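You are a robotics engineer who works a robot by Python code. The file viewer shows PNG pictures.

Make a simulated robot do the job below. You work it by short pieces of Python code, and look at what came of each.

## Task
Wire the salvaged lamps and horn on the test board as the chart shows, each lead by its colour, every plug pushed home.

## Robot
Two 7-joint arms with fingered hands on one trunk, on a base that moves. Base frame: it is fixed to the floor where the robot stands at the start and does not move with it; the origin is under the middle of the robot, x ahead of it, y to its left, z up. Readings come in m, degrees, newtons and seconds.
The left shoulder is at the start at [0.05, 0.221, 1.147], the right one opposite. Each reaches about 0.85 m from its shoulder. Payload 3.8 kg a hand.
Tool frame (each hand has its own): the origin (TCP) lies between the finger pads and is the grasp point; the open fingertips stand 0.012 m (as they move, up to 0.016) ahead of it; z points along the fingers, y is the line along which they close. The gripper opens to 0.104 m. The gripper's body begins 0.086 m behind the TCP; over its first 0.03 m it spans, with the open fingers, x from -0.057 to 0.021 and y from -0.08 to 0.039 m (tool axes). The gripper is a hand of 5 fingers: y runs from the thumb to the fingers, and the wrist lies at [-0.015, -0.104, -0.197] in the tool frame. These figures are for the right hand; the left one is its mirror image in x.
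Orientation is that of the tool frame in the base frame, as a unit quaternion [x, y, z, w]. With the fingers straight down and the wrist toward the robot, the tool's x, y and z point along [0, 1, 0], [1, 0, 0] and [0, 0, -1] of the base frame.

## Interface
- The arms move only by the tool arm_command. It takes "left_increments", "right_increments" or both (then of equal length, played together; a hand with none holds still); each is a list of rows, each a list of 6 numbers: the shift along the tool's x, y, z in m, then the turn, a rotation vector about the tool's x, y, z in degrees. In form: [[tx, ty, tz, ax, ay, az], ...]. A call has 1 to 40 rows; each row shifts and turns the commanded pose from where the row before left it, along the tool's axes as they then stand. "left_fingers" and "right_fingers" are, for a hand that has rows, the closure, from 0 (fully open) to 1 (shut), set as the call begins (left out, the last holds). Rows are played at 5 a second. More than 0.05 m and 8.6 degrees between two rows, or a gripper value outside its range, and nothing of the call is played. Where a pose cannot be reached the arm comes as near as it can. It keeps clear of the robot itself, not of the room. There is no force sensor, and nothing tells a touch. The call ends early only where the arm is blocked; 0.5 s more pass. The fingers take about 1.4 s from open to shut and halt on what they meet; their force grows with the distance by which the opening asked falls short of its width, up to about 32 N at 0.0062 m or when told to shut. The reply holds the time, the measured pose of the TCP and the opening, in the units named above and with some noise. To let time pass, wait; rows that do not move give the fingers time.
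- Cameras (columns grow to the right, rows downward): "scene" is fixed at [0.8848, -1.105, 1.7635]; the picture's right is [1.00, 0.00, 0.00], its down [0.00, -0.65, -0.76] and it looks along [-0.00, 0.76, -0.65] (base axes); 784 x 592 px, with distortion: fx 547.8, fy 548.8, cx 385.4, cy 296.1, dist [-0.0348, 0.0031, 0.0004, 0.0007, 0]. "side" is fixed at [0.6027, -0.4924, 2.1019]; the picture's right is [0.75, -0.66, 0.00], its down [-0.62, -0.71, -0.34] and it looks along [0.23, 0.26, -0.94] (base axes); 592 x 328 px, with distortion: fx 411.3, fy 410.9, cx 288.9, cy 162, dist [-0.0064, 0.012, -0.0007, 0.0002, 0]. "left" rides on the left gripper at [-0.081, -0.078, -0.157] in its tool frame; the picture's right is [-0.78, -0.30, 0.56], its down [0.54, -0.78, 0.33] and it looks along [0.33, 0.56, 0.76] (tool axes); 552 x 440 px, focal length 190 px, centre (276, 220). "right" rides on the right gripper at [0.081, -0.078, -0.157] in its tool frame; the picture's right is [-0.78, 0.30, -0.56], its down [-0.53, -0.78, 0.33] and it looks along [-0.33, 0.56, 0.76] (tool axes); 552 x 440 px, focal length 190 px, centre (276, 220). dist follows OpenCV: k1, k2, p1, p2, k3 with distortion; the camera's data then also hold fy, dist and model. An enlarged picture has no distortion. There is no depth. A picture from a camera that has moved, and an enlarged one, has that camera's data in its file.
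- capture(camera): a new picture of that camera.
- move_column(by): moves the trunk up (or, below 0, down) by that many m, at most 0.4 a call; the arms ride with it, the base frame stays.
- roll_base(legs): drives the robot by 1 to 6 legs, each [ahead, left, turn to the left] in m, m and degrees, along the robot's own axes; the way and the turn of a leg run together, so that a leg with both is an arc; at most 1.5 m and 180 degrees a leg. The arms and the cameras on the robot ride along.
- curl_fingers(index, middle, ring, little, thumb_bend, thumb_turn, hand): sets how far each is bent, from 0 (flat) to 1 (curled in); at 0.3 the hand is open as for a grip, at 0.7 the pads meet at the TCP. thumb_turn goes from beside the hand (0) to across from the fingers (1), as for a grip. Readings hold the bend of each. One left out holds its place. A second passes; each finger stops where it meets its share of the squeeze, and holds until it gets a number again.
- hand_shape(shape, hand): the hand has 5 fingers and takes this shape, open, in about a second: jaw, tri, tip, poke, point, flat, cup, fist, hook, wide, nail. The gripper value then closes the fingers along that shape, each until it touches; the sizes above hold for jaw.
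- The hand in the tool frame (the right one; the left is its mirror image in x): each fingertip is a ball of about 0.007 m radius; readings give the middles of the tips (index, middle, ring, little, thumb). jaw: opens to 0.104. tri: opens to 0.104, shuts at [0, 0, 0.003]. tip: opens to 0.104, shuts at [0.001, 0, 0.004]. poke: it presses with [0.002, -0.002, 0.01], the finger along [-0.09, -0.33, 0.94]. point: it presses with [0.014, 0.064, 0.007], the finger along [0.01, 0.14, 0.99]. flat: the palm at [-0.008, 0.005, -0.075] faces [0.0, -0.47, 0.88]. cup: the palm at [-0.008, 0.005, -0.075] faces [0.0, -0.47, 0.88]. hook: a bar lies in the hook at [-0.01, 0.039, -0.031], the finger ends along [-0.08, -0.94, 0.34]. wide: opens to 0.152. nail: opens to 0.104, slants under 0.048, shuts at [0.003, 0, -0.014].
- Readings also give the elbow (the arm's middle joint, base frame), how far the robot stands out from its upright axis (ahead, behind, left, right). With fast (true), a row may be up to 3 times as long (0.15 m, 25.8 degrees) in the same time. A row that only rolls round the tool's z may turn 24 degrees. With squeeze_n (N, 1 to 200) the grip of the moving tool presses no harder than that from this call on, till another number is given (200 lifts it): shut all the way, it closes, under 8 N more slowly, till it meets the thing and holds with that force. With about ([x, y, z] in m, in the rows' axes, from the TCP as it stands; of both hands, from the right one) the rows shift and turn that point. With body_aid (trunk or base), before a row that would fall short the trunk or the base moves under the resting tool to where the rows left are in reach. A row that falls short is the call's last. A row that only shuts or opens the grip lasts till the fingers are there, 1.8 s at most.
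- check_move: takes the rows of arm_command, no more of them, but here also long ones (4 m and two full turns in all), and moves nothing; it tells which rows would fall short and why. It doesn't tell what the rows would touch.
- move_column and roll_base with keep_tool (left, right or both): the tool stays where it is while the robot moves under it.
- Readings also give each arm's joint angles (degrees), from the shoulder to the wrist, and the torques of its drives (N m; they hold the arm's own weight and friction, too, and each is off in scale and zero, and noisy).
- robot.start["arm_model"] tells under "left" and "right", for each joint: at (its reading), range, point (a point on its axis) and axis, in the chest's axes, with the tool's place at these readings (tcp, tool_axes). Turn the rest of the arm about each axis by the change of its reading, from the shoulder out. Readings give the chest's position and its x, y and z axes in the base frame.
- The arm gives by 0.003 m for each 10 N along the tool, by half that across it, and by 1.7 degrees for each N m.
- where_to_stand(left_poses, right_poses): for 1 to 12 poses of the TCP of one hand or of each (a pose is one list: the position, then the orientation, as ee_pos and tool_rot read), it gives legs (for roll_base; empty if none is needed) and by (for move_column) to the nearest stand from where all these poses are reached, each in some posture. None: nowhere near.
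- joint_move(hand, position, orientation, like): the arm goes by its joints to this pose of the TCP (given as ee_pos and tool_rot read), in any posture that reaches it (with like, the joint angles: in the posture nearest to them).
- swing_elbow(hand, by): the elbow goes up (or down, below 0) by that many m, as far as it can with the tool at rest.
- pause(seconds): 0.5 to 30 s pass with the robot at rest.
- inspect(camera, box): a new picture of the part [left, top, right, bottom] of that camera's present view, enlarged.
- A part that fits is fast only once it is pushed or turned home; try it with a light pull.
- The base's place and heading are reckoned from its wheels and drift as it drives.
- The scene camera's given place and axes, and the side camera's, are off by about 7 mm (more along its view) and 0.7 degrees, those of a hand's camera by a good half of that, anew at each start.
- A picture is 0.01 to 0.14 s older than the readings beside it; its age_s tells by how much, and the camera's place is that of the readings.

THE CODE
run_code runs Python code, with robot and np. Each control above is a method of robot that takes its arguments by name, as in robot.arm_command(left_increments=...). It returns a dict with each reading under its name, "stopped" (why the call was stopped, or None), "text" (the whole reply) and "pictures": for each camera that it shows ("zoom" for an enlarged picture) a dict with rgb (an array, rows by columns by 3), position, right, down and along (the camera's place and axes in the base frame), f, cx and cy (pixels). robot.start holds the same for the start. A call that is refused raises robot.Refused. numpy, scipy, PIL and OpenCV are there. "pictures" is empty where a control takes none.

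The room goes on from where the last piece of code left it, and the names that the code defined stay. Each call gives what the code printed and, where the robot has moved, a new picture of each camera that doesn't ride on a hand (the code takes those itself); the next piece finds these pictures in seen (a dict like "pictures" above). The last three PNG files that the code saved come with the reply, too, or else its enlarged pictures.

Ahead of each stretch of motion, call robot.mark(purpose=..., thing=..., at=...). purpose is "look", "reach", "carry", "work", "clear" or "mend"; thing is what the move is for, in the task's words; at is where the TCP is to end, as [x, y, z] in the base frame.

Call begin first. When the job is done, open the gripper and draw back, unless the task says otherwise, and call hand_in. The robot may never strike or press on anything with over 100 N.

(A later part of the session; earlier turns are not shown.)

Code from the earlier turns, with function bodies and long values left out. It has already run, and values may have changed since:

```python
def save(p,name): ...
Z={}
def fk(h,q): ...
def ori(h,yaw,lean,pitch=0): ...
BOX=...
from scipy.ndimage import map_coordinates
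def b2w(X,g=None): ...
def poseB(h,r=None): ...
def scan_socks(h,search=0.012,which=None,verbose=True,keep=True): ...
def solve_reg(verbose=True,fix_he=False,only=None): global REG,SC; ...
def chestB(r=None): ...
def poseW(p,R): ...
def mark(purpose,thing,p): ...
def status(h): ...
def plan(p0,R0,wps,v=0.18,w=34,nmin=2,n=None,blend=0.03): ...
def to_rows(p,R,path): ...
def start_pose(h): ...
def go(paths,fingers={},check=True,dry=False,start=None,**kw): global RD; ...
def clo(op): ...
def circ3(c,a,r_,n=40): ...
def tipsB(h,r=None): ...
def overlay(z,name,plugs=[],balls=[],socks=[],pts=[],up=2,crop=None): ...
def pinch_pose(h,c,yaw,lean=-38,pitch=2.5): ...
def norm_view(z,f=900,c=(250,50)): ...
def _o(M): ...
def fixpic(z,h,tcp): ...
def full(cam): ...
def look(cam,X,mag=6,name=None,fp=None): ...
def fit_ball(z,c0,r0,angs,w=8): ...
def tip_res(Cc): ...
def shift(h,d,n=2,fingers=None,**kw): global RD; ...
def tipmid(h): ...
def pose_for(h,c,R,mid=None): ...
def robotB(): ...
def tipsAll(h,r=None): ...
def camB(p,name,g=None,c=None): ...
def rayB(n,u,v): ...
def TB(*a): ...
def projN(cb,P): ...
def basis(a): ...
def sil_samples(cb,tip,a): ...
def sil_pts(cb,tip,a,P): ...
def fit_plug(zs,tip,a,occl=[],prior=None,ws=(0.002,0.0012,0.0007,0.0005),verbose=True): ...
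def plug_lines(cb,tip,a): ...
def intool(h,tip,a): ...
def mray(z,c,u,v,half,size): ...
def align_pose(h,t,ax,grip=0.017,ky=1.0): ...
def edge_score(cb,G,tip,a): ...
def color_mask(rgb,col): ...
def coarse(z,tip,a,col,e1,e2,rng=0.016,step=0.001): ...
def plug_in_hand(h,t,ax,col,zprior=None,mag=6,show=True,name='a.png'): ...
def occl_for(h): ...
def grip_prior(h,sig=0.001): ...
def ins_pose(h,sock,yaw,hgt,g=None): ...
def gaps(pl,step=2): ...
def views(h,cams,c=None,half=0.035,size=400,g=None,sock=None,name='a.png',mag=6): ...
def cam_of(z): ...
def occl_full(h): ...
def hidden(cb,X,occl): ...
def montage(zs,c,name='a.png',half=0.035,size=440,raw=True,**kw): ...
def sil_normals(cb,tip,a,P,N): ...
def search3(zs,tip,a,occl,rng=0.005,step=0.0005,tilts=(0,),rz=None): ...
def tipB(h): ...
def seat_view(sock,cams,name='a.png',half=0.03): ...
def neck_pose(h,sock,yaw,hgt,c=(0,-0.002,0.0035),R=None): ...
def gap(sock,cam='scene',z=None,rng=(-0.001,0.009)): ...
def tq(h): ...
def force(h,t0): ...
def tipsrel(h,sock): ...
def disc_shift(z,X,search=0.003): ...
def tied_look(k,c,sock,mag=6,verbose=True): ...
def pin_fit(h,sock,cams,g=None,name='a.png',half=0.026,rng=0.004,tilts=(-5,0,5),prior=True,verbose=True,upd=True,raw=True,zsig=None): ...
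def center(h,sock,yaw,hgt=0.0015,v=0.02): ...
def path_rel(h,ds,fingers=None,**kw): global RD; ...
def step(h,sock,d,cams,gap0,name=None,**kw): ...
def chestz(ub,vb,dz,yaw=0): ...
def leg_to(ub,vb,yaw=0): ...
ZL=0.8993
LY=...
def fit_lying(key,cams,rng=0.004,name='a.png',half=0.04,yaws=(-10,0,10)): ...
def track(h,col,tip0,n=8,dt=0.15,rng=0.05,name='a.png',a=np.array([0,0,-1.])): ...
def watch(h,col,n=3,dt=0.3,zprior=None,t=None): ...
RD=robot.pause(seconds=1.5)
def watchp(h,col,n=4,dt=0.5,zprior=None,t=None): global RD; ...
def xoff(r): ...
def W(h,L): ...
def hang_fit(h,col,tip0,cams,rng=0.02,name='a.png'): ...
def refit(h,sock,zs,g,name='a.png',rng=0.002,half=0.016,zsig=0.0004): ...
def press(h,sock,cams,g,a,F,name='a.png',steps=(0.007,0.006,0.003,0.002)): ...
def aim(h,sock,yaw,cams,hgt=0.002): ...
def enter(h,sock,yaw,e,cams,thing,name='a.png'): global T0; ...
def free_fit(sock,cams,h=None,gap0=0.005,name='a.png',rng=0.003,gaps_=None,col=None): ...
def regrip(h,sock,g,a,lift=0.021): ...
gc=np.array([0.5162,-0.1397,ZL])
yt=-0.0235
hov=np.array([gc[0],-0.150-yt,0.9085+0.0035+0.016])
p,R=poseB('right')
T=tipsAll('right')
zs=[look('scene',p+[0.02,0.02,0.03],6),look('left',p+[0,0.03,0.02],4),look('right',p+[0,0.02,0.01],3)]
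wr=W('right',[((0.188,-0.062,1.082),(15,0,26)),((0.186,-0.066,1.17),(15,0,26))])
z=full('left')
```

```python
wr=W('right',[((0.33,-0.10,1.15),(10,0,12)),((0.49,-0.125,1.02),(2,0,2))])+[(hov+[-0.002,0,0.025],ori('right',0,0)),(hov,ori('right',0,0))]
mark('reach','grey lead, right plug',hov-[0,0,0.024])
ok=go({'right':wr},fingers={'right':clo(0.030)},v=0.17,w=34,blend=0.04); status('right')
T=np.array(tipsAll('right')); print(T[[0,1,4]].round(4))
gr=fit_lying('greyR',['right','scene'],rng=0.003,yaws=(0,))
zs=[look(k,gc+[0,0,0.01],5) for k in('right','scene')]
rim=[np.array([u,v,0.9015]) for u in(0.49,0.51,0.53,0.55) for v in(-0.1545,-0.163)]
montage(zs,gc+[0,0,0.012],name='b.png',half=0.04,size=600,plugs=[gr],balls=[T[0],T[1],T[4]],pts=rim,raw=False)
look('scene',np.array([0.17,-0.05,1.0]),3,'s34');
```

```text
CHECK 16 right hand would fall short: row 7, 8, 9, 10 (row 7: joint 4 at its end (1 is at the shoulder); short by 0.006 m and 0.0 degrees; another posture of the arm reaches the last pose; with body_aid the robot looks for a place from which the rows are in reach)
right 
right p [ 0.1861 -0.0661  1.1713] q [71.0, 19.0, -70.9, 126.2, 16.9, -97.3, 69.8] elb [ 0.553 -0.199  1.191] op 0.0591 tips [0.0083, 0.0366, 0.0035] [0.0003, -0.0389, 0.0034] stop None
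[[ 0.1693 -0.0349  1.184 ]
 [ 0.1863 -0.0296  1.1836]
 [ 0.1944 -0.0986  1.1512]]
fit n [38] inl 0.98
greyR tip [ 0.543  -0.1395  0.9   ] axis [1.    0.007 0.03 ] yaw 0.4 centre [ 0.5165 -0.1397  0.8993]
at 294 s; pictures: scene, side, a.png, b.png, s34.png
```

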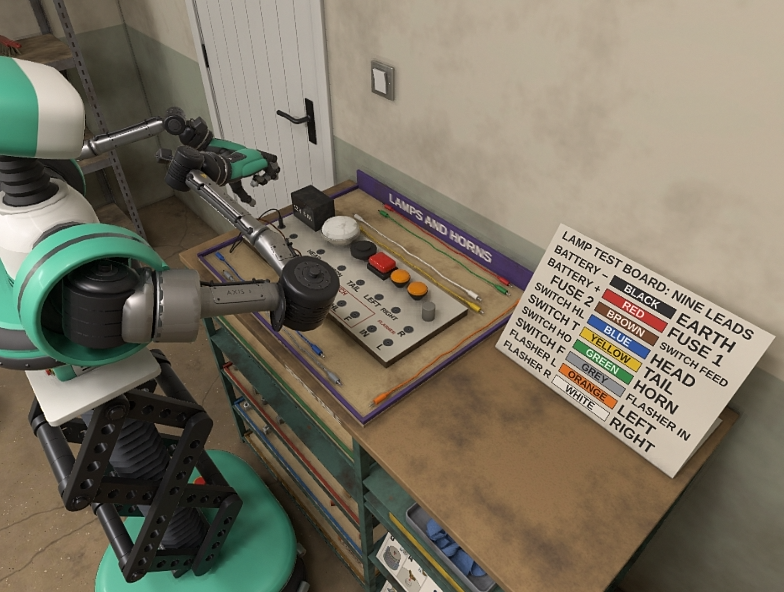

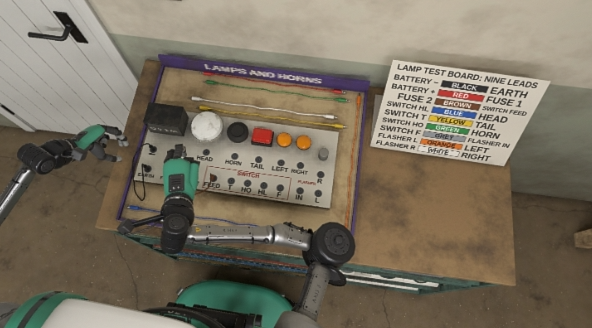

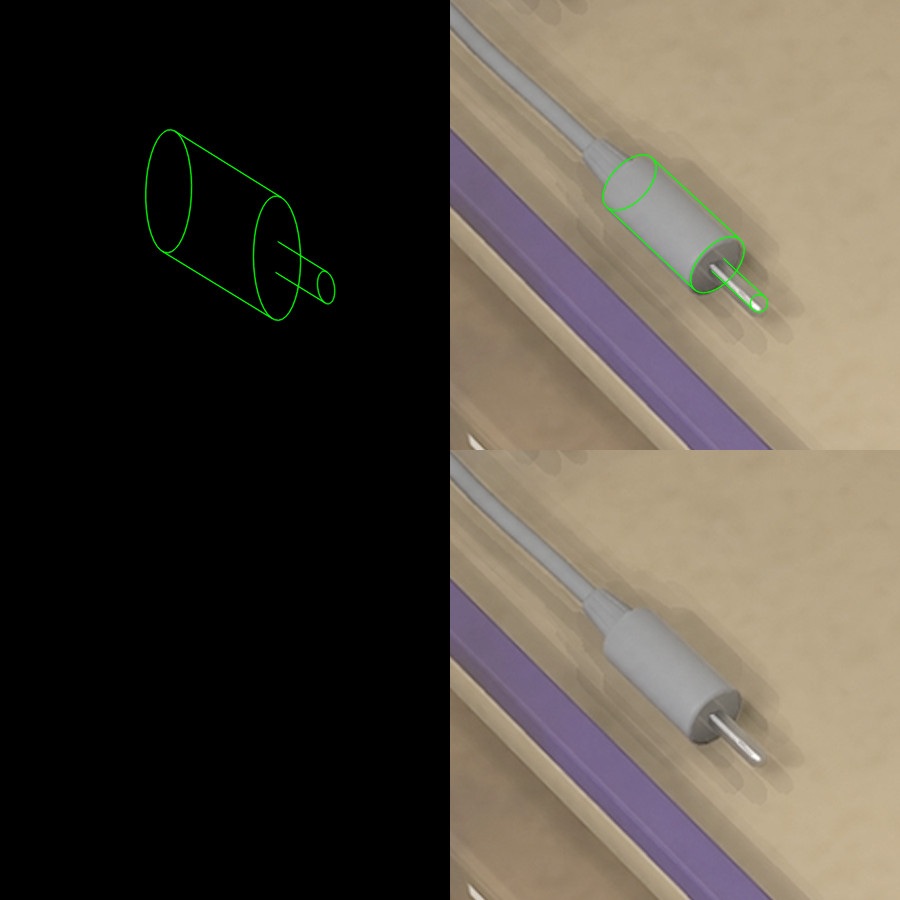

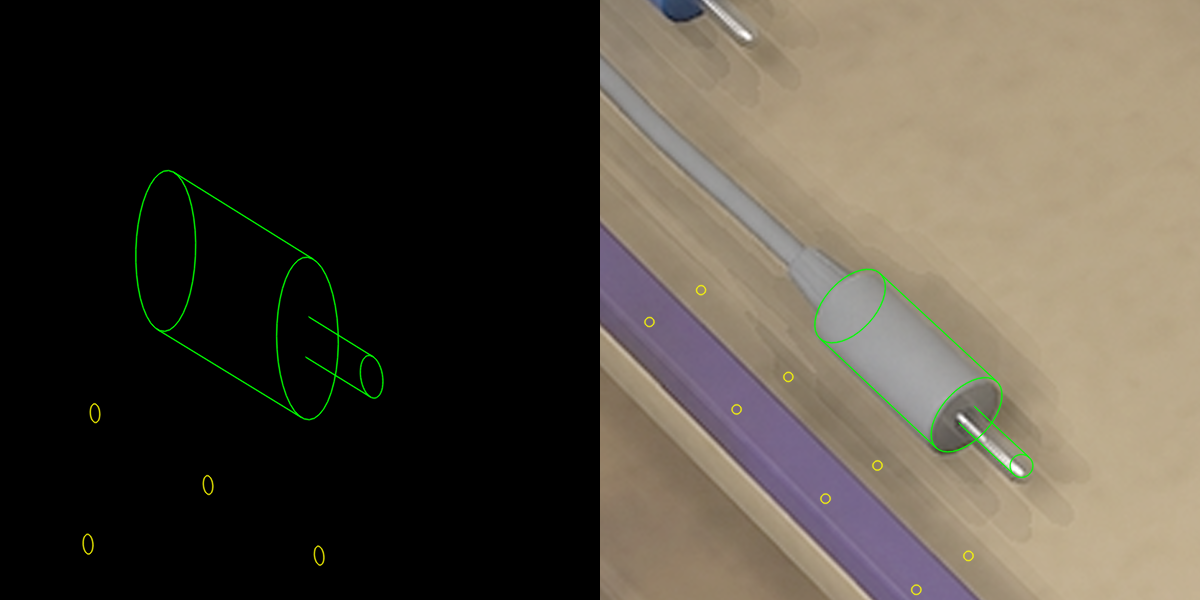

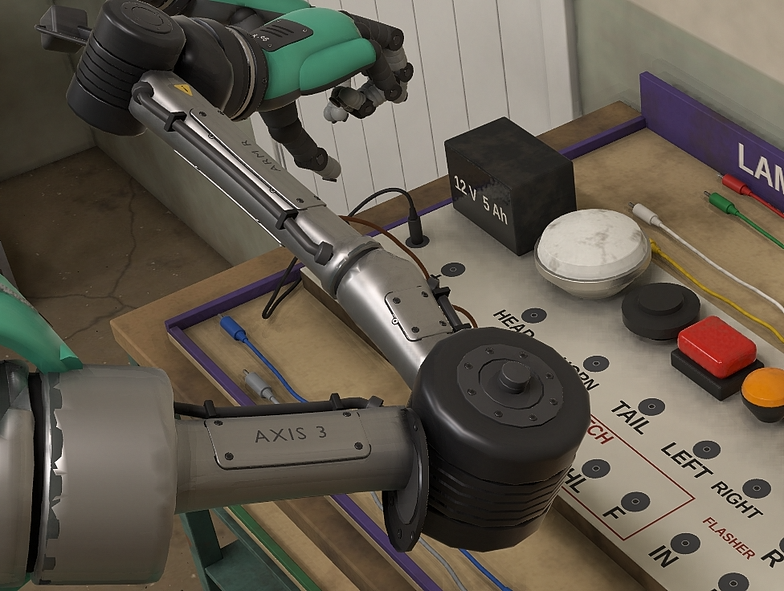

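```python
for k in('scene','side'): print(k,cam_of(look(k,gc,6))['position'].round(3))
X=np.array([0.52,-0.155,0.9]); zs=[look(k,X,6) for k in('scene','side')]
# profile across the rim at u=0.50..0.54 assuming z=0.8933 (floor): colours against v
for z in zs:
    cb=cam_of(z); vs=np.arange(-0.185,-0.125,0.001); 
    prof=[]
    for v in vs:
        uv=projN(cb,[[u,v,0.8933] for u in np.linspace(0.555,0.575,6)])-0.5
        prof.append([map_coordinates(z['rgb'][...,c].astype(float),[uv[:,1],uv[:,0]],order=1).mean() for c in range(3)])
    print(z['cam']); print(' '.join('%.0f:%d,%d,%d'%(v*1e3,*p_) for v,p_ in zip(vs,prof)))
montage(zs,X,half=0.03,size=600,raw=False,pts=[np.array([u,v,0.8933]) for u in(0.51,0.53) for v in(-0.15,-0.16,-0.17)])
```

```text
scene [ 1.145 -0.531  1.771]
side [ 0.489 -0.344  2.103]
scene
-185:102,81,59 -184:102,80,59 -183:102,81,59 -182:103,82,59 -181:104,82,59 -180:106,83,59 -179:107,84,60 -178:108,85,60 -177:109,85,60 -176:108,85,60 -175:104,81,57 -174:102,80,57 -173:95,74,53 -172:88,70,49 -171:86,68,48 -170:86,68,48 -169:104,86,63 -168:123,104,76 -167:134,113,83 -166:140,118,86 -165:119,100,95 -164:67,52,86 -163:67,53,87 -162:74,59,99 -161:77,61,98 -160:76,59,97 -159:75,59,99 -158:75,59,100 -157:75,59,99 -156:75,59,99 -155:75,59,96 -154:111,94,83 -153:113,94,69 -152:115,96,70 -151:119,99,72 -150:126,105,77 -149:148,125,92 -148:152,129,94 -147:159,136,100 -146:160,137,100 -145:161,137,100 -144:161,137,100 -143:161,137,100 -142:161,137,100 -141:160,136,99 -140:161,138,100 -139:162,139,102 -138:163,139,101 -137:162,138,100 -136:162,138,101 -135:162,138,102 -134:163,139,101 -133:162,139,100 -132:163,138,101 -131:162,139,100 -130:162,138,100 -129:161,138,99 -128:160,137,99 -127:159,136,98 -126:159,135,98
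side
-185:42,42,44 -184:48,48,50 -183:53,53,55 -182:57,57,59 -181:63,63,65 -180:68,68,70 -179:70,69,71 -178:71,70,72 -177:71,70,72 -176:71,70,71 -175:71,69,71 -174:70,69,70 -173:68,67,68 -172:68,66,67 -171:65,64,64 -170:63,62,63 -169:60,58,58 -168:55,54,53 -167:53,51,50 -166:51,50,49 -165:51,49,48 -164:50,48,47 -163:49,47,45 -162:48,46,44 -161:46,45,44 -160:45,44,43 -159:45,43,42 -158:45,43,41 -157:45,43,41 -156:48,46,45 -155:48,46,45 -154:48,46,44 -153:47,45,44 -152:50,48,46 -151:51,50,48 -150:50,48,47 -149:52,50,49 -148:46,44,43 -147:46,44,42 -146:48,46,44 -145:51,49,47 -144:54,51,49 -143:53,51,49 -142:52,51,49 -141:52,50,48 -140:52,50,48 -139:54,52,50 -138:55,53,51 -137:56,54,52 -136:57,55,53 -135:57,54,53 -134:55,53,52 -133:56,54,52 -132:56,53,52 -131:56,54,53 -130:56,54,52 -129:54,52,50 -128:52,50,48 -127:50,48,47 -126:57,55,53
at 294 s; pictures: a.png
```

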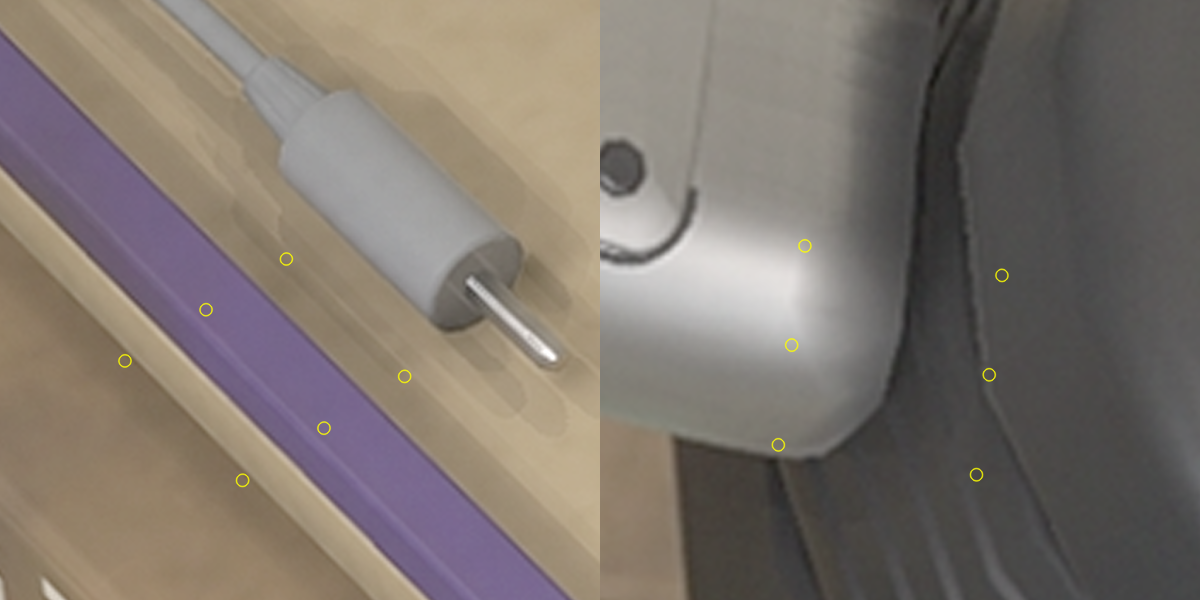

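```python
BOX['rimF']=([-0.06,-0.1655,0.8],[0.641,-0.1577,0.9013])
hov=np.array([0.5165,-0.1505-yt,0.9085+0.0035+0.012])
wr=W('right',[((0.30,-0.05,1.14),(10,0,12)),((0.45,-0.075,1.02),(4,0,3))])+[(hov+[-0.004,0.004,0.025],ori('right',0,0)),(hov,ori('right',0,0))]
mark('reach','grey lead, right plug',hov-[0,0,0.02])
ok=go({'right':wr},fingers={'right':clo(0.030)},v=0.17,w=34,blend=0.04); status('right')
if ok:
    T=np.array(tipsAll('right')); print(T[[0,1,4]].round(4))
    gr=fit_lying('greyR',['right','scene'],rng=0.003,yaws=(0,),name=None)
    zs=[look(k,gc+[0,0,0.01],5) for k in('right','scene')]
    rim=[np.array([u,v,0.9013]) for u in(0.49,0.51,0.53,0.55) for v in(-0.1577,-0.1655)]
    montage(zs,gc+[0,0,0.012],name='b.png',half=0.04,size=600,plugs=[gr],balls=[T[0],T[1],T[4]],pts=rim,raw=False)
    look('scene',np.array([0.17,-0.05,1.0]),3,'s34');look('side',np.array([0.17,-0.05,1.0]),3,'d34');
```

```text
right p [ 0.5138 -0.1254  0.9213] q [31.8, 82.5, -63.1, 134.9, 24.5, -54.9, 71.8] elb [ 0.772 -0.429  1.232] op 0.0304 tips [0.0085, 0.0222, 0.0046] [-0.0008, -0.0232, 0.0039] stop None
[[ 0.5052 -0.1033  0.9166]
 [ 0.5229 -0.104   0.9176]
 [ 0.5147 -0.1487  0.9174]]
fit n [24, 33] inl 0.91
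greyR tip [ 0.5434 -0.1398  0.9008] axis [0.998 0.021 0.059] yaw 1.2 centre [ 0.5169 -0.1404  0.8993]
at 298 s; pictures: scene, side, b.png, s34.png, d34.png
```

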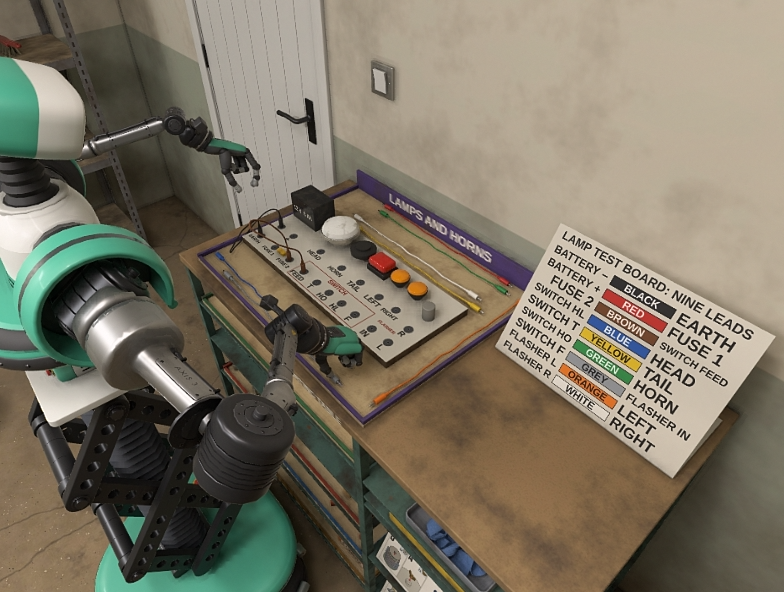

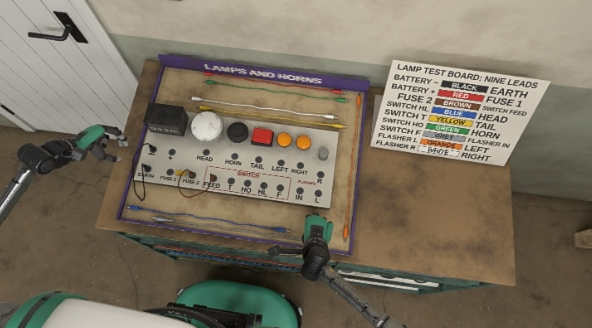

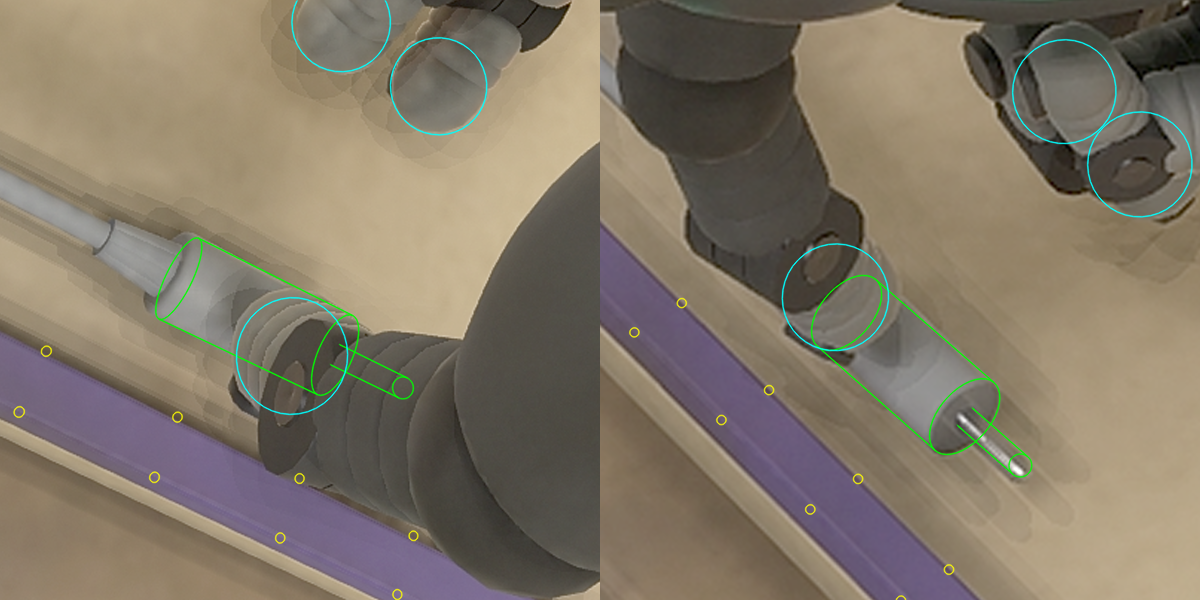

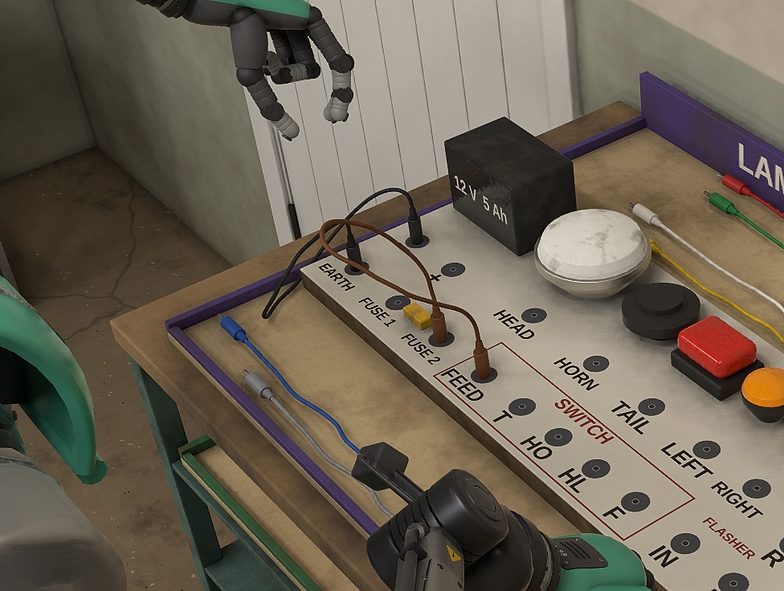

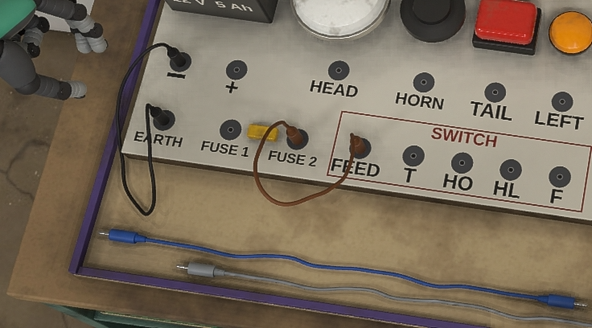

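```python
print('brown apex',TB(('s34',322,228),('d34',280,204)))
th=np.array(tipsAll('right'))[4]; T0=tq('right')
w=np.array([[0.5165,-0.1505,0.9115],[0.5165,-0.1503,0.907],[0.5165,-0.1485,0.9042],[0.5165,-0.1465,0.9022],[0.5165,-0.1452,0.9008]])
path_rel('right',np.diff(np.vstack([th,w]),axis=0))
T=np.array(tipsAll('right')); print(T[[0,1,4]].round(4),'F',force('right',T0).round(1),RD['right_fingertips'])
LY['greyR']=(np.array([0.543,-0.1325,ZL]),np.array([1.,0,0]))
gr=fit_lying('greyR',['right','scene'],rng=0.005,yaws=(-8,0,8,16),name=None)
zs=[look(k,gc+[0,0.008,0.0],6) for k in('right','scene')]
montage(zs,gc+[0,0.008,0.003],name='b.png',half=0.035,size=600,plugs=[gr],balls=[T[0],T[1],T[4]])
```

```text
brown apex (array([ 0.194 , -0.1125,  1.1063]), np.float64(1.0))
[[ 0.5092 -0.0994  0.9006]
 [ 0.5269 -0.1001  0.9016]
 [ 0.5187 -0.1447  0.9014]] F [ 0.7 -1.4  3. ] [[0.0085, 0.0222, 0.0046], [-0.0092, 0.0214, 0.0036], [-0.0251, -0.0072, -0.055], [-0.036, -0.0079, -0.0625], [-0.0008, -0.0232, 0.0039]]
fit n [46, 35] inl 0.76
greyR tip [ 0.5432 -0.1306  0.9001] axis [0.999 0.053 0.009] yaw 3.0 centre [ 0.5168 -0.132   0.8998]
at 300 s; pictures: scene, side, b.png
```

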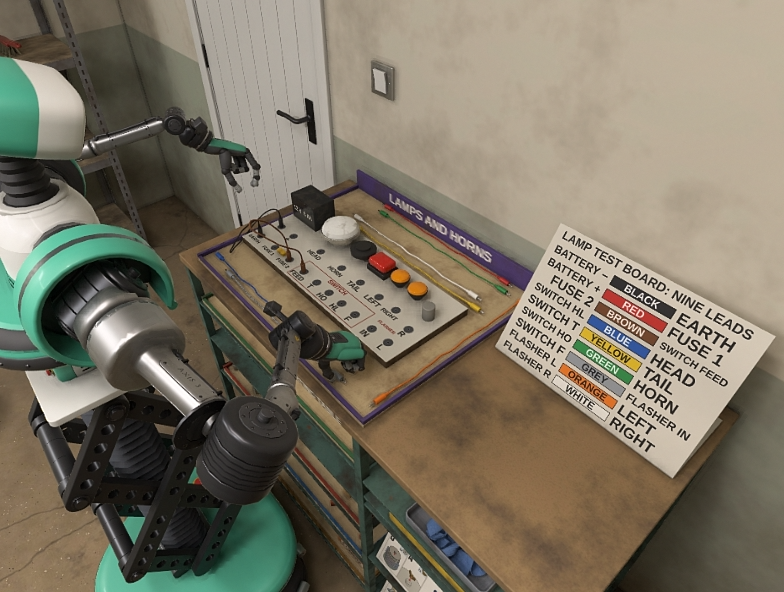

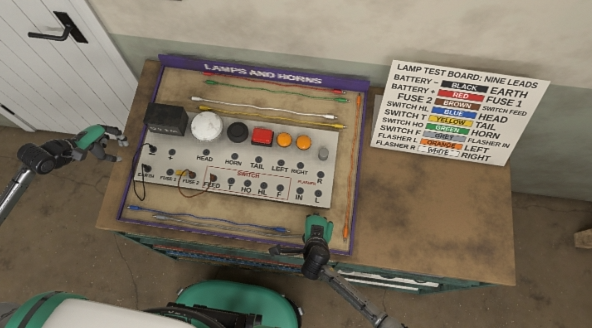

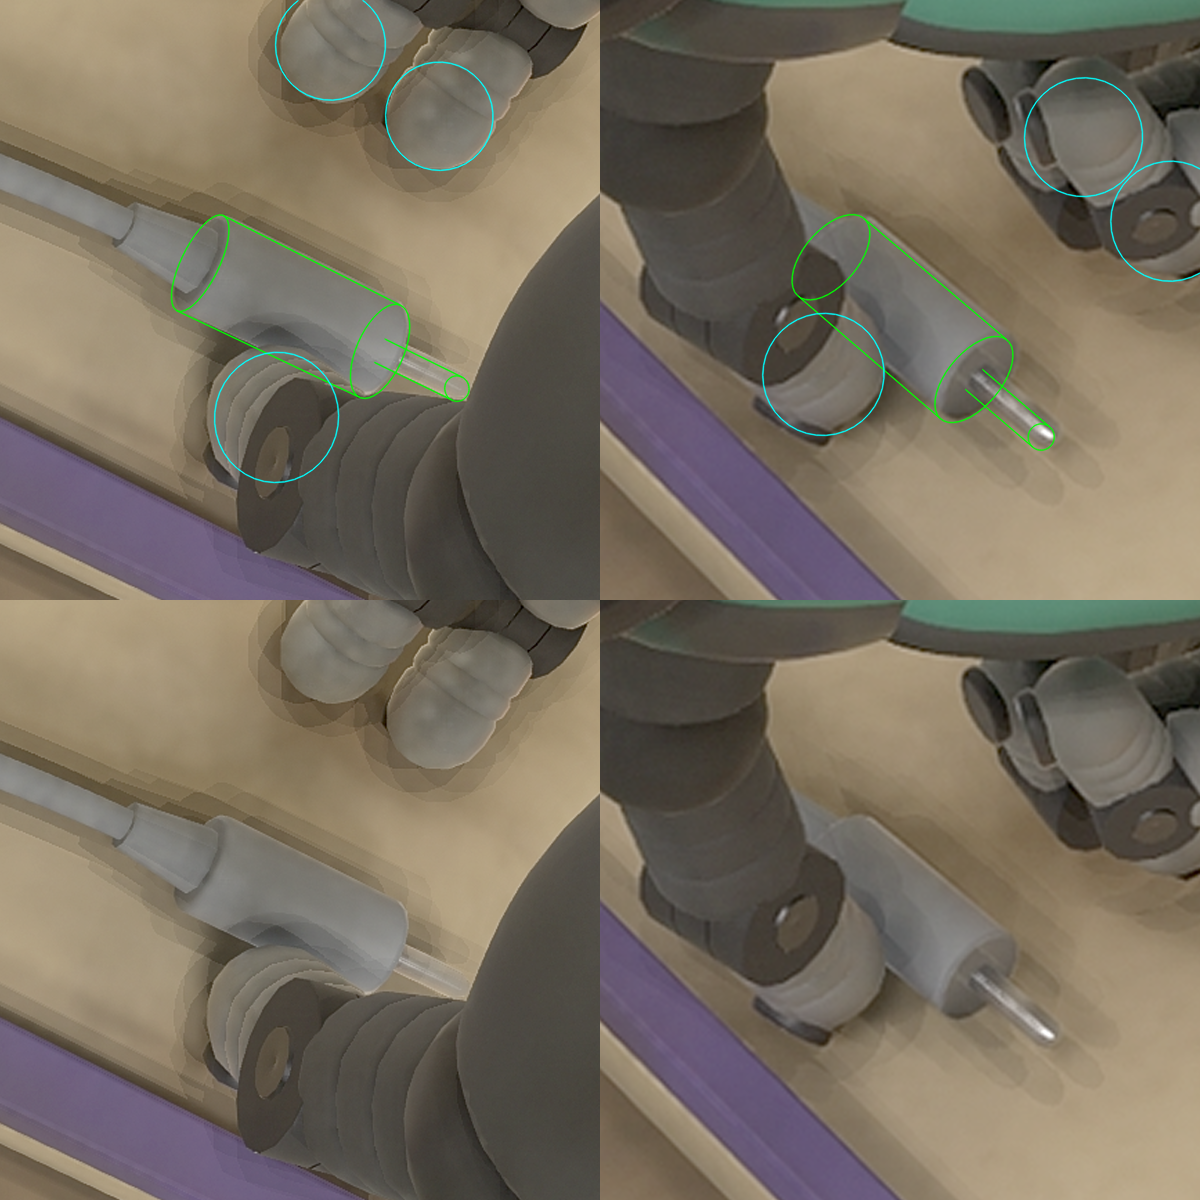

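```python
def close_lift(h,thing,to,d=(0,0,0)):
    shift(h,d,n=1,fingers=1,squeeze_n=4)
    F=np.array(RD[h+'_fingertips']); print('closed',F[[0,1,4]].tolist(),np.array(tipsAll(h))[[0,1,4]].round(4).tolist())
    if (F[0,1]+F[1,1])/2-F[4,1]>0.028: shift(h,[0,0,0],n=1,fingers=1); F=np.array(RD[h+'_fingertips']); print('closed',F[[0,1,4]].tolist())
    if (F[0,1]+F[1,1])/2-F[4,1]<0.019: print('EMPTY?'); return False
    mark('carry',thing,to)
    path_rel(h,[[0,0,0.004],[0,0,0.008],[0,0,0.008],[0,0,0.01]])
    F=np.array(RD[h+'_fingertips']); print('lifted',F[[0,1,4]].tolist()); return (F[0,1]+F[1,1])/2-F[4,1]>0.019
ok=close_lift('right','grey lead',[0.34,-0.08,1.6],d=(-0.001,0,0))
p,R=poseB('right'); zs=[look(k,p,6) for k in('right','scene')]; montage(zs,p,name='b.png',half=0.035,size=500,raw=False)
UC,VC,ZH=0.34,-0.08,1.60
wr=W('right',[((.47,-.105,1.06),(10,22,0)),((.42,-.09,1.2),(40,45,5)),((.37,-.085,1.31),(65,58,10)),((UC,VC,1.40),(78,65,15)),((UC,VC,ZH),(85,68,15))])
wl=W('left',[((0.04,-0.03,1.15),(0,-20,0)),((0.17,-0.07,1.175),(0,-15,0)),((UC-0.11,VC,ZH-0.436),(0,-14,0))])
pl=go({'right':wr,'left':wl},dry=True,v=0.16,blend=0.05); gaps(pl,3)
```

```text
closed [[0.0091, 0.0152, 0.0043], [-0.0091, 0.0145, 0.0048], [-0.0004, -0.0176, 0.0029]] [[0.5057, -0.1065, 0.9012], [0.5239, -0.1071, 0.9006], [0.5153, -0.1393, 0.9026]]
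closed [[0.0092, 0.0081, 0.0043], [-0.009, 0.0093, 0.004], [-0.0004, -0.0143, 0.0032]]
lifted [[0.0096, 0.0074, 0.0049], [-0.0079, 0.0084, 0.0056], [-0.0004, -0.0143, 0.0032]]
CHECK 25 right hand would fall short: row 7, 8, 9, 10, 11, 12 (row 7: joint 4 at its end (1 is at the shoulder); short by 0.008 m and 2.0 degrees; another posture of the arm reaches the last pose; with body_aid the robot looks for a place from which the rows are in reach)
left 
0.57/0.435 0.51/0.357 0.45/0.294 0.39/0.271 0.33/0.187 0.30/0.119 0.33/0.119 0.40/0.192 0.45/0.222 0.45/0.222
at 303 s; pictures: scene, side, b.png
```

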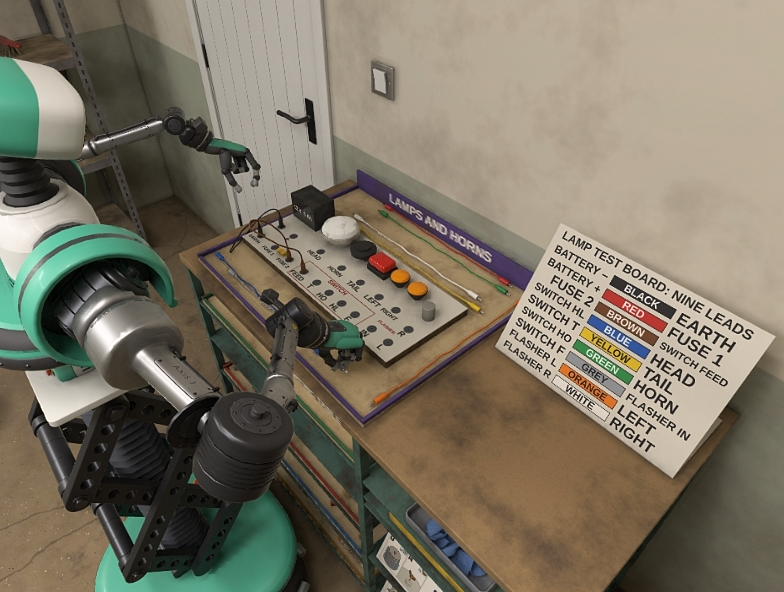

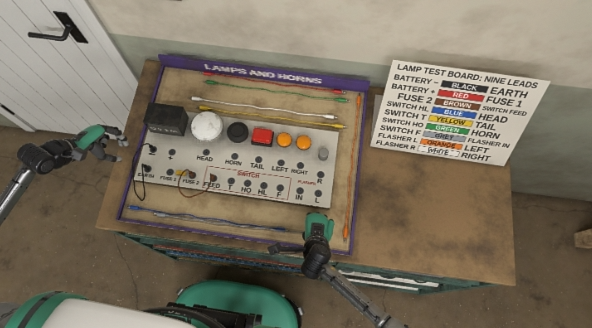

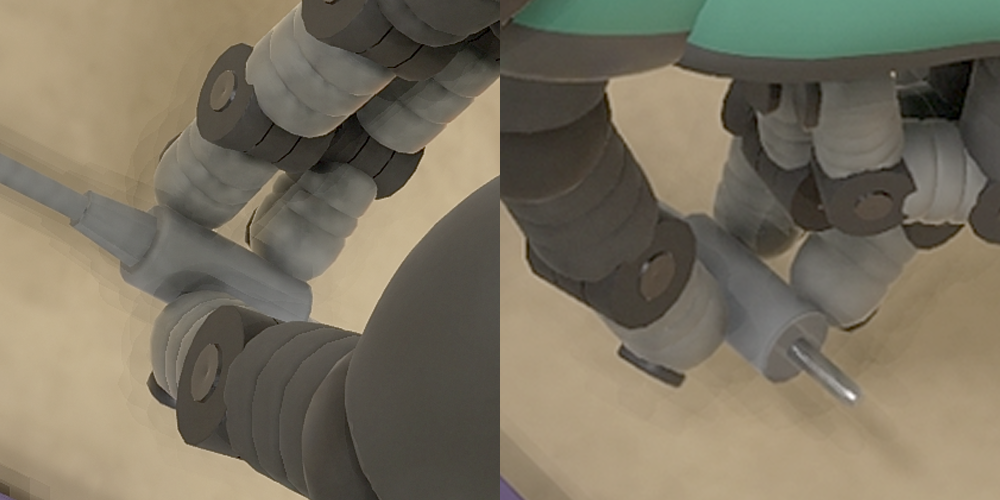

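```python
def wd(h,pl):
    c,Rc=chestB(); s=1 if h=='right' else -1; q=np.array(RD[h+'_joint angles']); S=(Rc@fk(h,q)[2][1])+c
    return S,[round(float(np.linalg.norm(p+R@np.array([-0.015*s,-0.104,-0.197])-S)),3) for p,R in pl]
print(wd('right',pl['right']))
wr=W('right',[((.47,-.08,1.05),(5,20,-3)),((.42,-.045,1.19),(30,40,-5)),((.365,-.05,1.31),(55,55,0)),((0.335,-0.07,1.41),(72,63,8)),((0.335,-0.07,ZH),(85,68,15))])
UC,VC=0.335,-0.07
wl=W('left',[((0.04,-0.03,1.15),(0,-20,0)),((0.16,-0.065,1.175),(0,-15,0)),((UC-0.11,VC,ZH-0.436),(0,-14,0))])
pl=go({'right':wr,'left':wl},dry=True,v=0.16,blend=0.05); gaps(pl,3); print(wd('right',pl['right']))
```

```text
(array([ 0.4838, -0.4701,  1.2802]), [0.287, 0.279, 0.269, 0.261, 0.259, 0.255, 0.248, 0.242, 0.237, 0.234, 0.232, 0.23, 0.23, 0.234, 0.242, 0.254, 0.269, 0.288, 0.311, 0.336, 0.362, 0.388, 0.411, 0.426, 0.43])
CHECK 25 every row is in reach
left 
0.57/0.435 0.51/0.347 0.44/0.264 0.38/0.214 0.32/0.177 0.30/0.109 0.33/0.117 0.40/0.192 0.45/0.222 0.45/0.222 
(array([ 0.4838, -0.4701,  1.2802]), [0.288, 0.285, 0.282, 0.285, 0.293, 0.3, 0.303, 0.307, 0.313, 0.319, 0.317, 0.311, 0.308, 0.306, 0.305, 0.304, 0.307, 0.317, 0.334, 0.355, 0.377, 0.4, 0.419, 0.431, 0.435])
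at 303 s; pictures: scene, side
```

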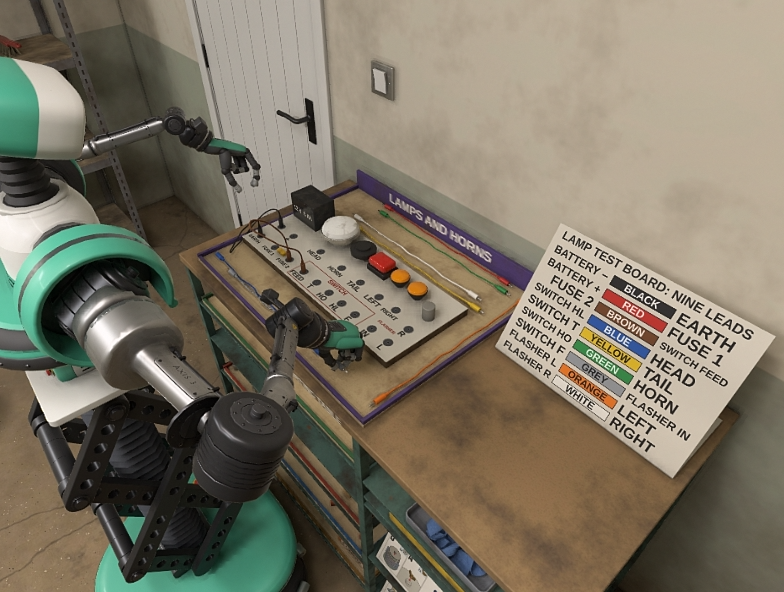

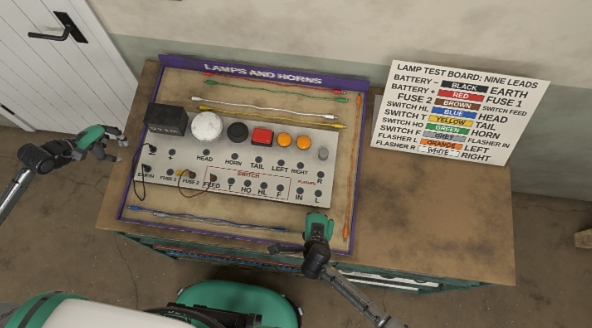

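```python
mark('carry','grey lead',wr[-1][0])
ok=go({'right':wr,'left':wl},fingers={'left':clo(0.05)},v=0.15,blend=0.05)
status('right'); status('left'); print(RD['right_fingertips'])
z=full('left'); save(z,'b.png')
ts,P=track('left','grey',np.array([UC-0.01,VC-0.006,ZH-0.47]),rng=0.06)
```

```text
right p [ 0.3334 -0.0723  1.5989] q [108.9, 31.0, -33.6, 103.0, 69.9, -83.6, -30.4] elb [ 0.62  -0.232  1.385] op 0.0047 tips [0.0096, 0.0074, 0.0049] [-0.0004, -0.0143, 0.0032] stop None
left p [ 0.2257 -0.0695  1.1646] q [60.3, 33.6, -45.7, 128.2, 47.1, -102.6, 71.9] elb [-0.101 -0.24   1.168] op 0.0498 tips [-0.0092, 0.0315, 0.0041] [-0.0006, -0.033, 0.0029] stop None
[[0.0096, 0.0074, 0.0049], [-0.0095, 0.0075, 0.0046], [-0.0245, -0.0051, -0.0631], [-0.0354, -0.007, -0.0679], [-0.0004, -0.0143, 0.0032]]
taken ['position', 'right', 'down', 'along', 'f', 'cx', 'cy', 'age_s', 'cam', 'Rt', 'tcp']
[[ 0.      0.2758 -0.1102  1.13    0.9619]
 [ 1.5145  0.3283 -0.097   1.13    0.9319]
 [ 3.1136  0.3765 -0.0752  1.13    0.8738]
 [ 4.6436  0.3858 -0.0595  1.13    0.7515]
 [ 6.3306  0.3544 -0.0605  1.13    0.716 ]
 [ 7.7852  0.3001 -0.0809  1.13    0.7878]
 [ 9.2312  0.2662 -0.1005  1.13    0.9067]
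 [10.5582  0.2726 -0.1116  1.13    0.9421]]
at 310 s; pictures: scene, side, b.png, a.png
```

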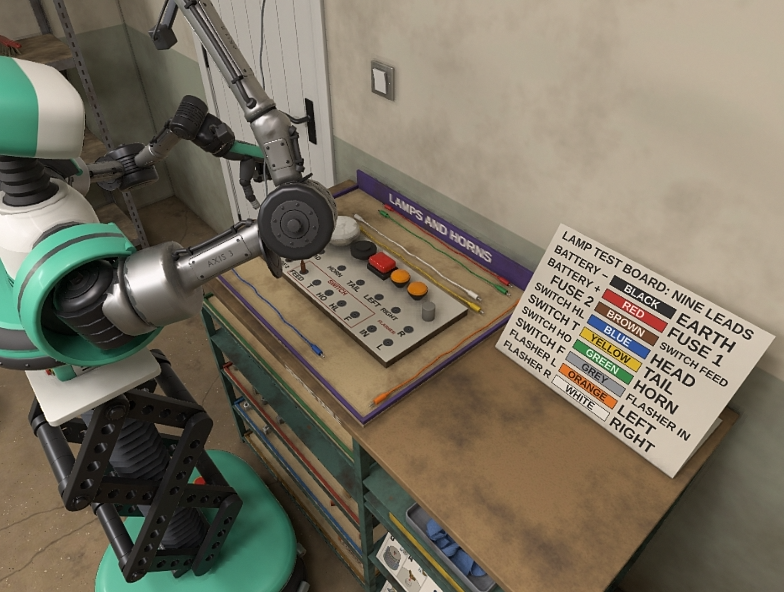

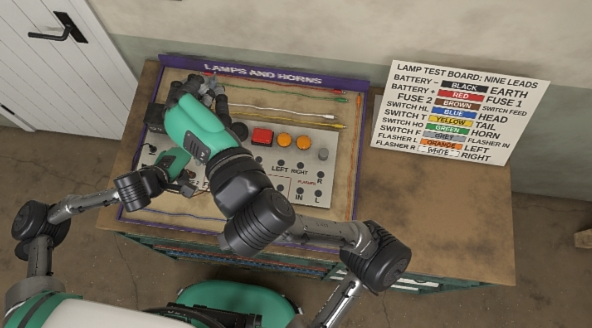

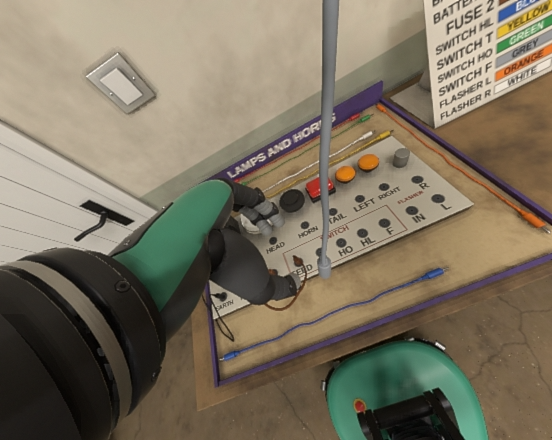

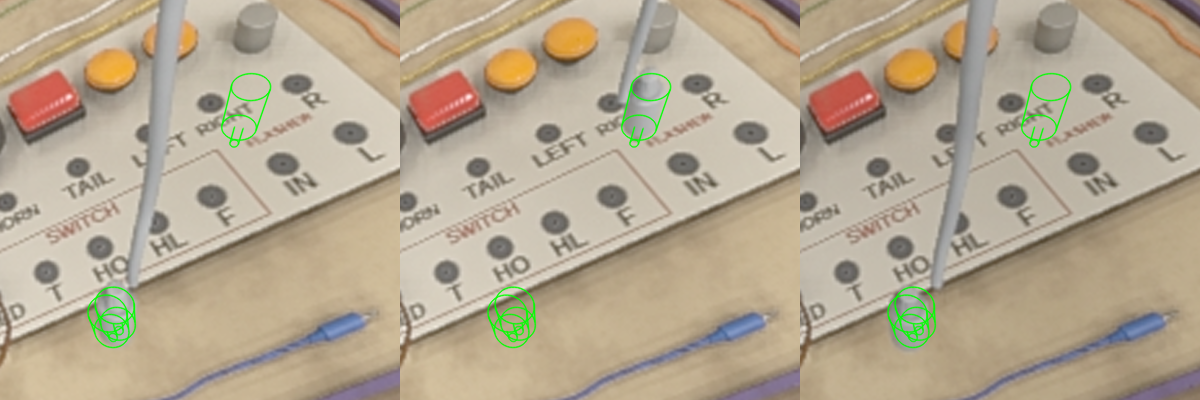

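```python
def swing_centre(P):
    # fit a sinusoid with equal phase steps
    best=None; n=np.arange(len(P))
    for w in np.arange(0.6,1.3,0.01):
        A=np.c_[np.ones(len(P)),np.cos(w*n),np.sin(w*n)]; x,*_=np.linalg.lstsq(A,P[:,:2],rcond=None); r=((A@x-P[:,:2])**2).sum()
        if best is None or r<best[0]: best=(r,x)
    x=best[1]; U,S_,V=np.linalg.svd(x[1:]); d=V[0]*np.sign(V[0][0])
    print('centre',x[0].round(4),'amp',S_.round(3),'dir %.0f'%np.degrees(np.arctan2(d[1],d[0])),'rms %.4f'%np.sqrt(best[0]/len(P))); return x[0],S_,d
c0,amp,dr=swing_centre(P)
Rc_=ori('left',12,-14.5); pc=np.r_[c0,ZH-0.001-0.47+0.0345]+Rc_@[-0.004,-0.002,0]
p,R=poseB('left'); mid=pc-np.r_[dr*0.07,0]
mark('reach','grey lead, left plug',pc)
ok=go({'left':[(mid,Rc_),(pc,Rc_)]},fingers={'left':clo(0.058)},v=0.045,w=20,blend=0.02)
RD=robot.pause(seconds=2)
status('left')
o=watchp('left','grey',3,zprior=None)
```

```text
centre [ 0.3254 -0.0841] amp [0.067 0.013] dir 20 rms 0.0014
left p [ 0.3282 -0.0878  1.1634] q [85.8, 19.4, -72.7, 118.2, 51.7, -103.7, 104.4] elb [-0.027 -0.184  1.258] op 0.0563 tips [-0.0087, 0.0362, 0.0036] [-0.0005, -0.0369, 0.0032] stop None
t 316.0 fit n [42] inl 0.98
coarse 1.00 left tip [ 4.  -1.6 33. ] axis [ 0.196 -0.01   0.981] tilt 11.3 at tips xy [-1.9 -1.3] grip from front 16.6 | board tip [ 0.3328 -0.0886  1.1304] axis [ 0.059 -0.003 -0.998]
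t 316.8 fit n [34] inl 0.92
coarse 0.69 left tip [ 19.1 -10.   33.1] axis [ 0.214 -0.325  0.921] tilt 22.9 at tips xy [12.2  0.5] grip from front 18.7 | board tip [ 0.3204 -0.0998  1.1266] axis [ 0.093 -0.317 -0.944]
t 317.6 fit n [40] inl 1.00
coarse 0.75 left tip [20.3 -3.7 30.3] axis [ 0.317 -0.04   0.948] tilt 18.6 at tips xy [11.3 -2.5] grip from front 14.8 | board tip [ 0.3172 -0.094   1.1289] axis [-0.058 -0.058 -0.997]
at 318 s; pictures: scene, side, a.png
```

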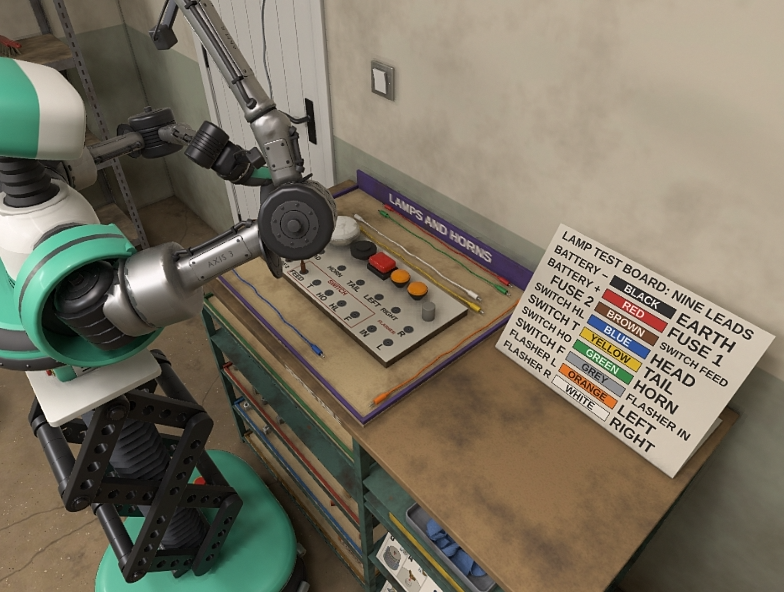

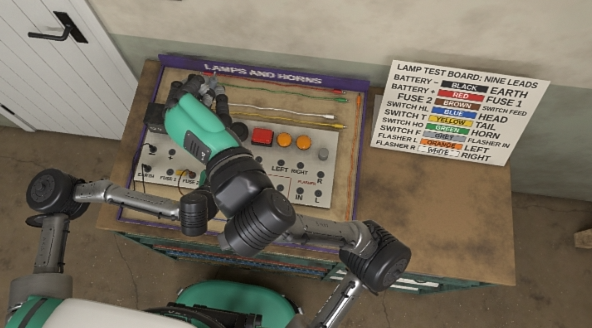

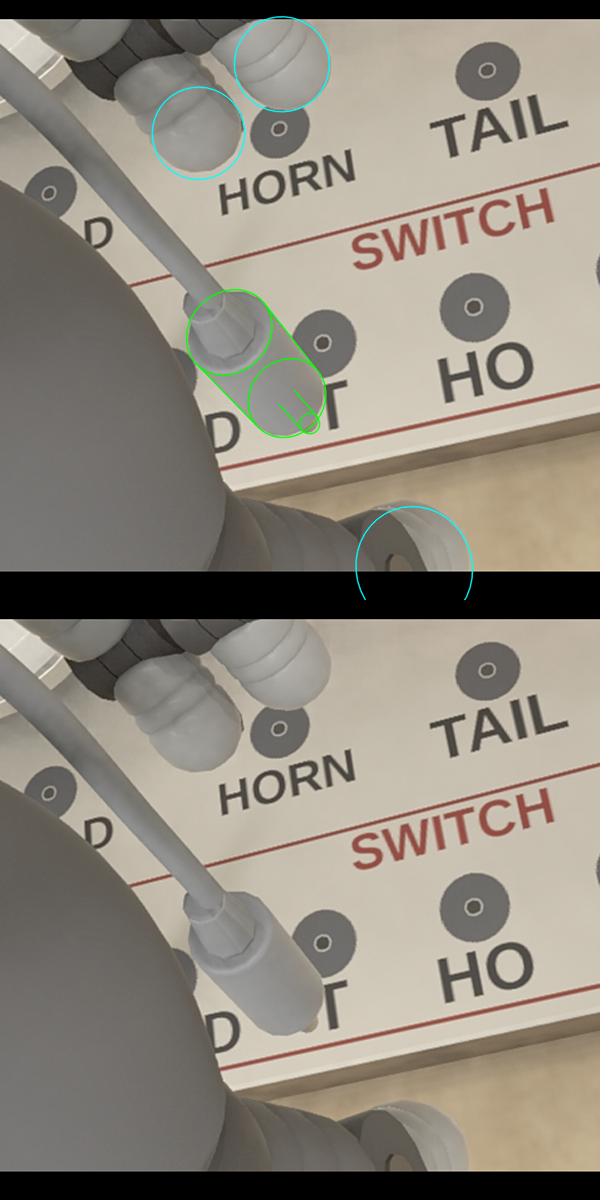

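```python
shift('left',[0,0,0],n=1,fingers=clo(0.026))
RD=robot.pause(seconds=2.0)
o=watchp('left','grey',3,zprior=1.130)
```

```text
t 324.6 fit n [38] inl 1.00
coarse 1.00 left tip [ 9.8 -0.1 32.9] axis [ 0.237 -0.02   0.971] tilt 13.8 at tips xy [2.6 0.5] grip from front 16.8 | board tip [ 0.327  -0.0883  1.129 ] axis [ 0.019 -0.021 -1.   ]
t 325.2 fit n [37] inl 1.00
coarse 0.98 left tip [ 9.9 -0.1 33. ] axis [ 0.238 -0.017  0.971] tilt 13.8 at tips xy [2.6 0.4] grip from front 16.9 | board tip [ 0.327  -0.0883  1.129 ] axis [ 0.018 -0.019 -1.   ]
t 325.7 fit n [38] inl 0.98
coarse 1.00 left tip [ 9.9 -0.1 33. ] axis [ 0.238 -0.02   0.971] tilt 13.8 at tips xy [2.7 0.5] grip from front 16.9 | board tip [ 0.327  -0.0883  1.1289] axis [ 0.019 -0.021 -1.   ]
at 326 s; pictures: scene, side, a.png
```

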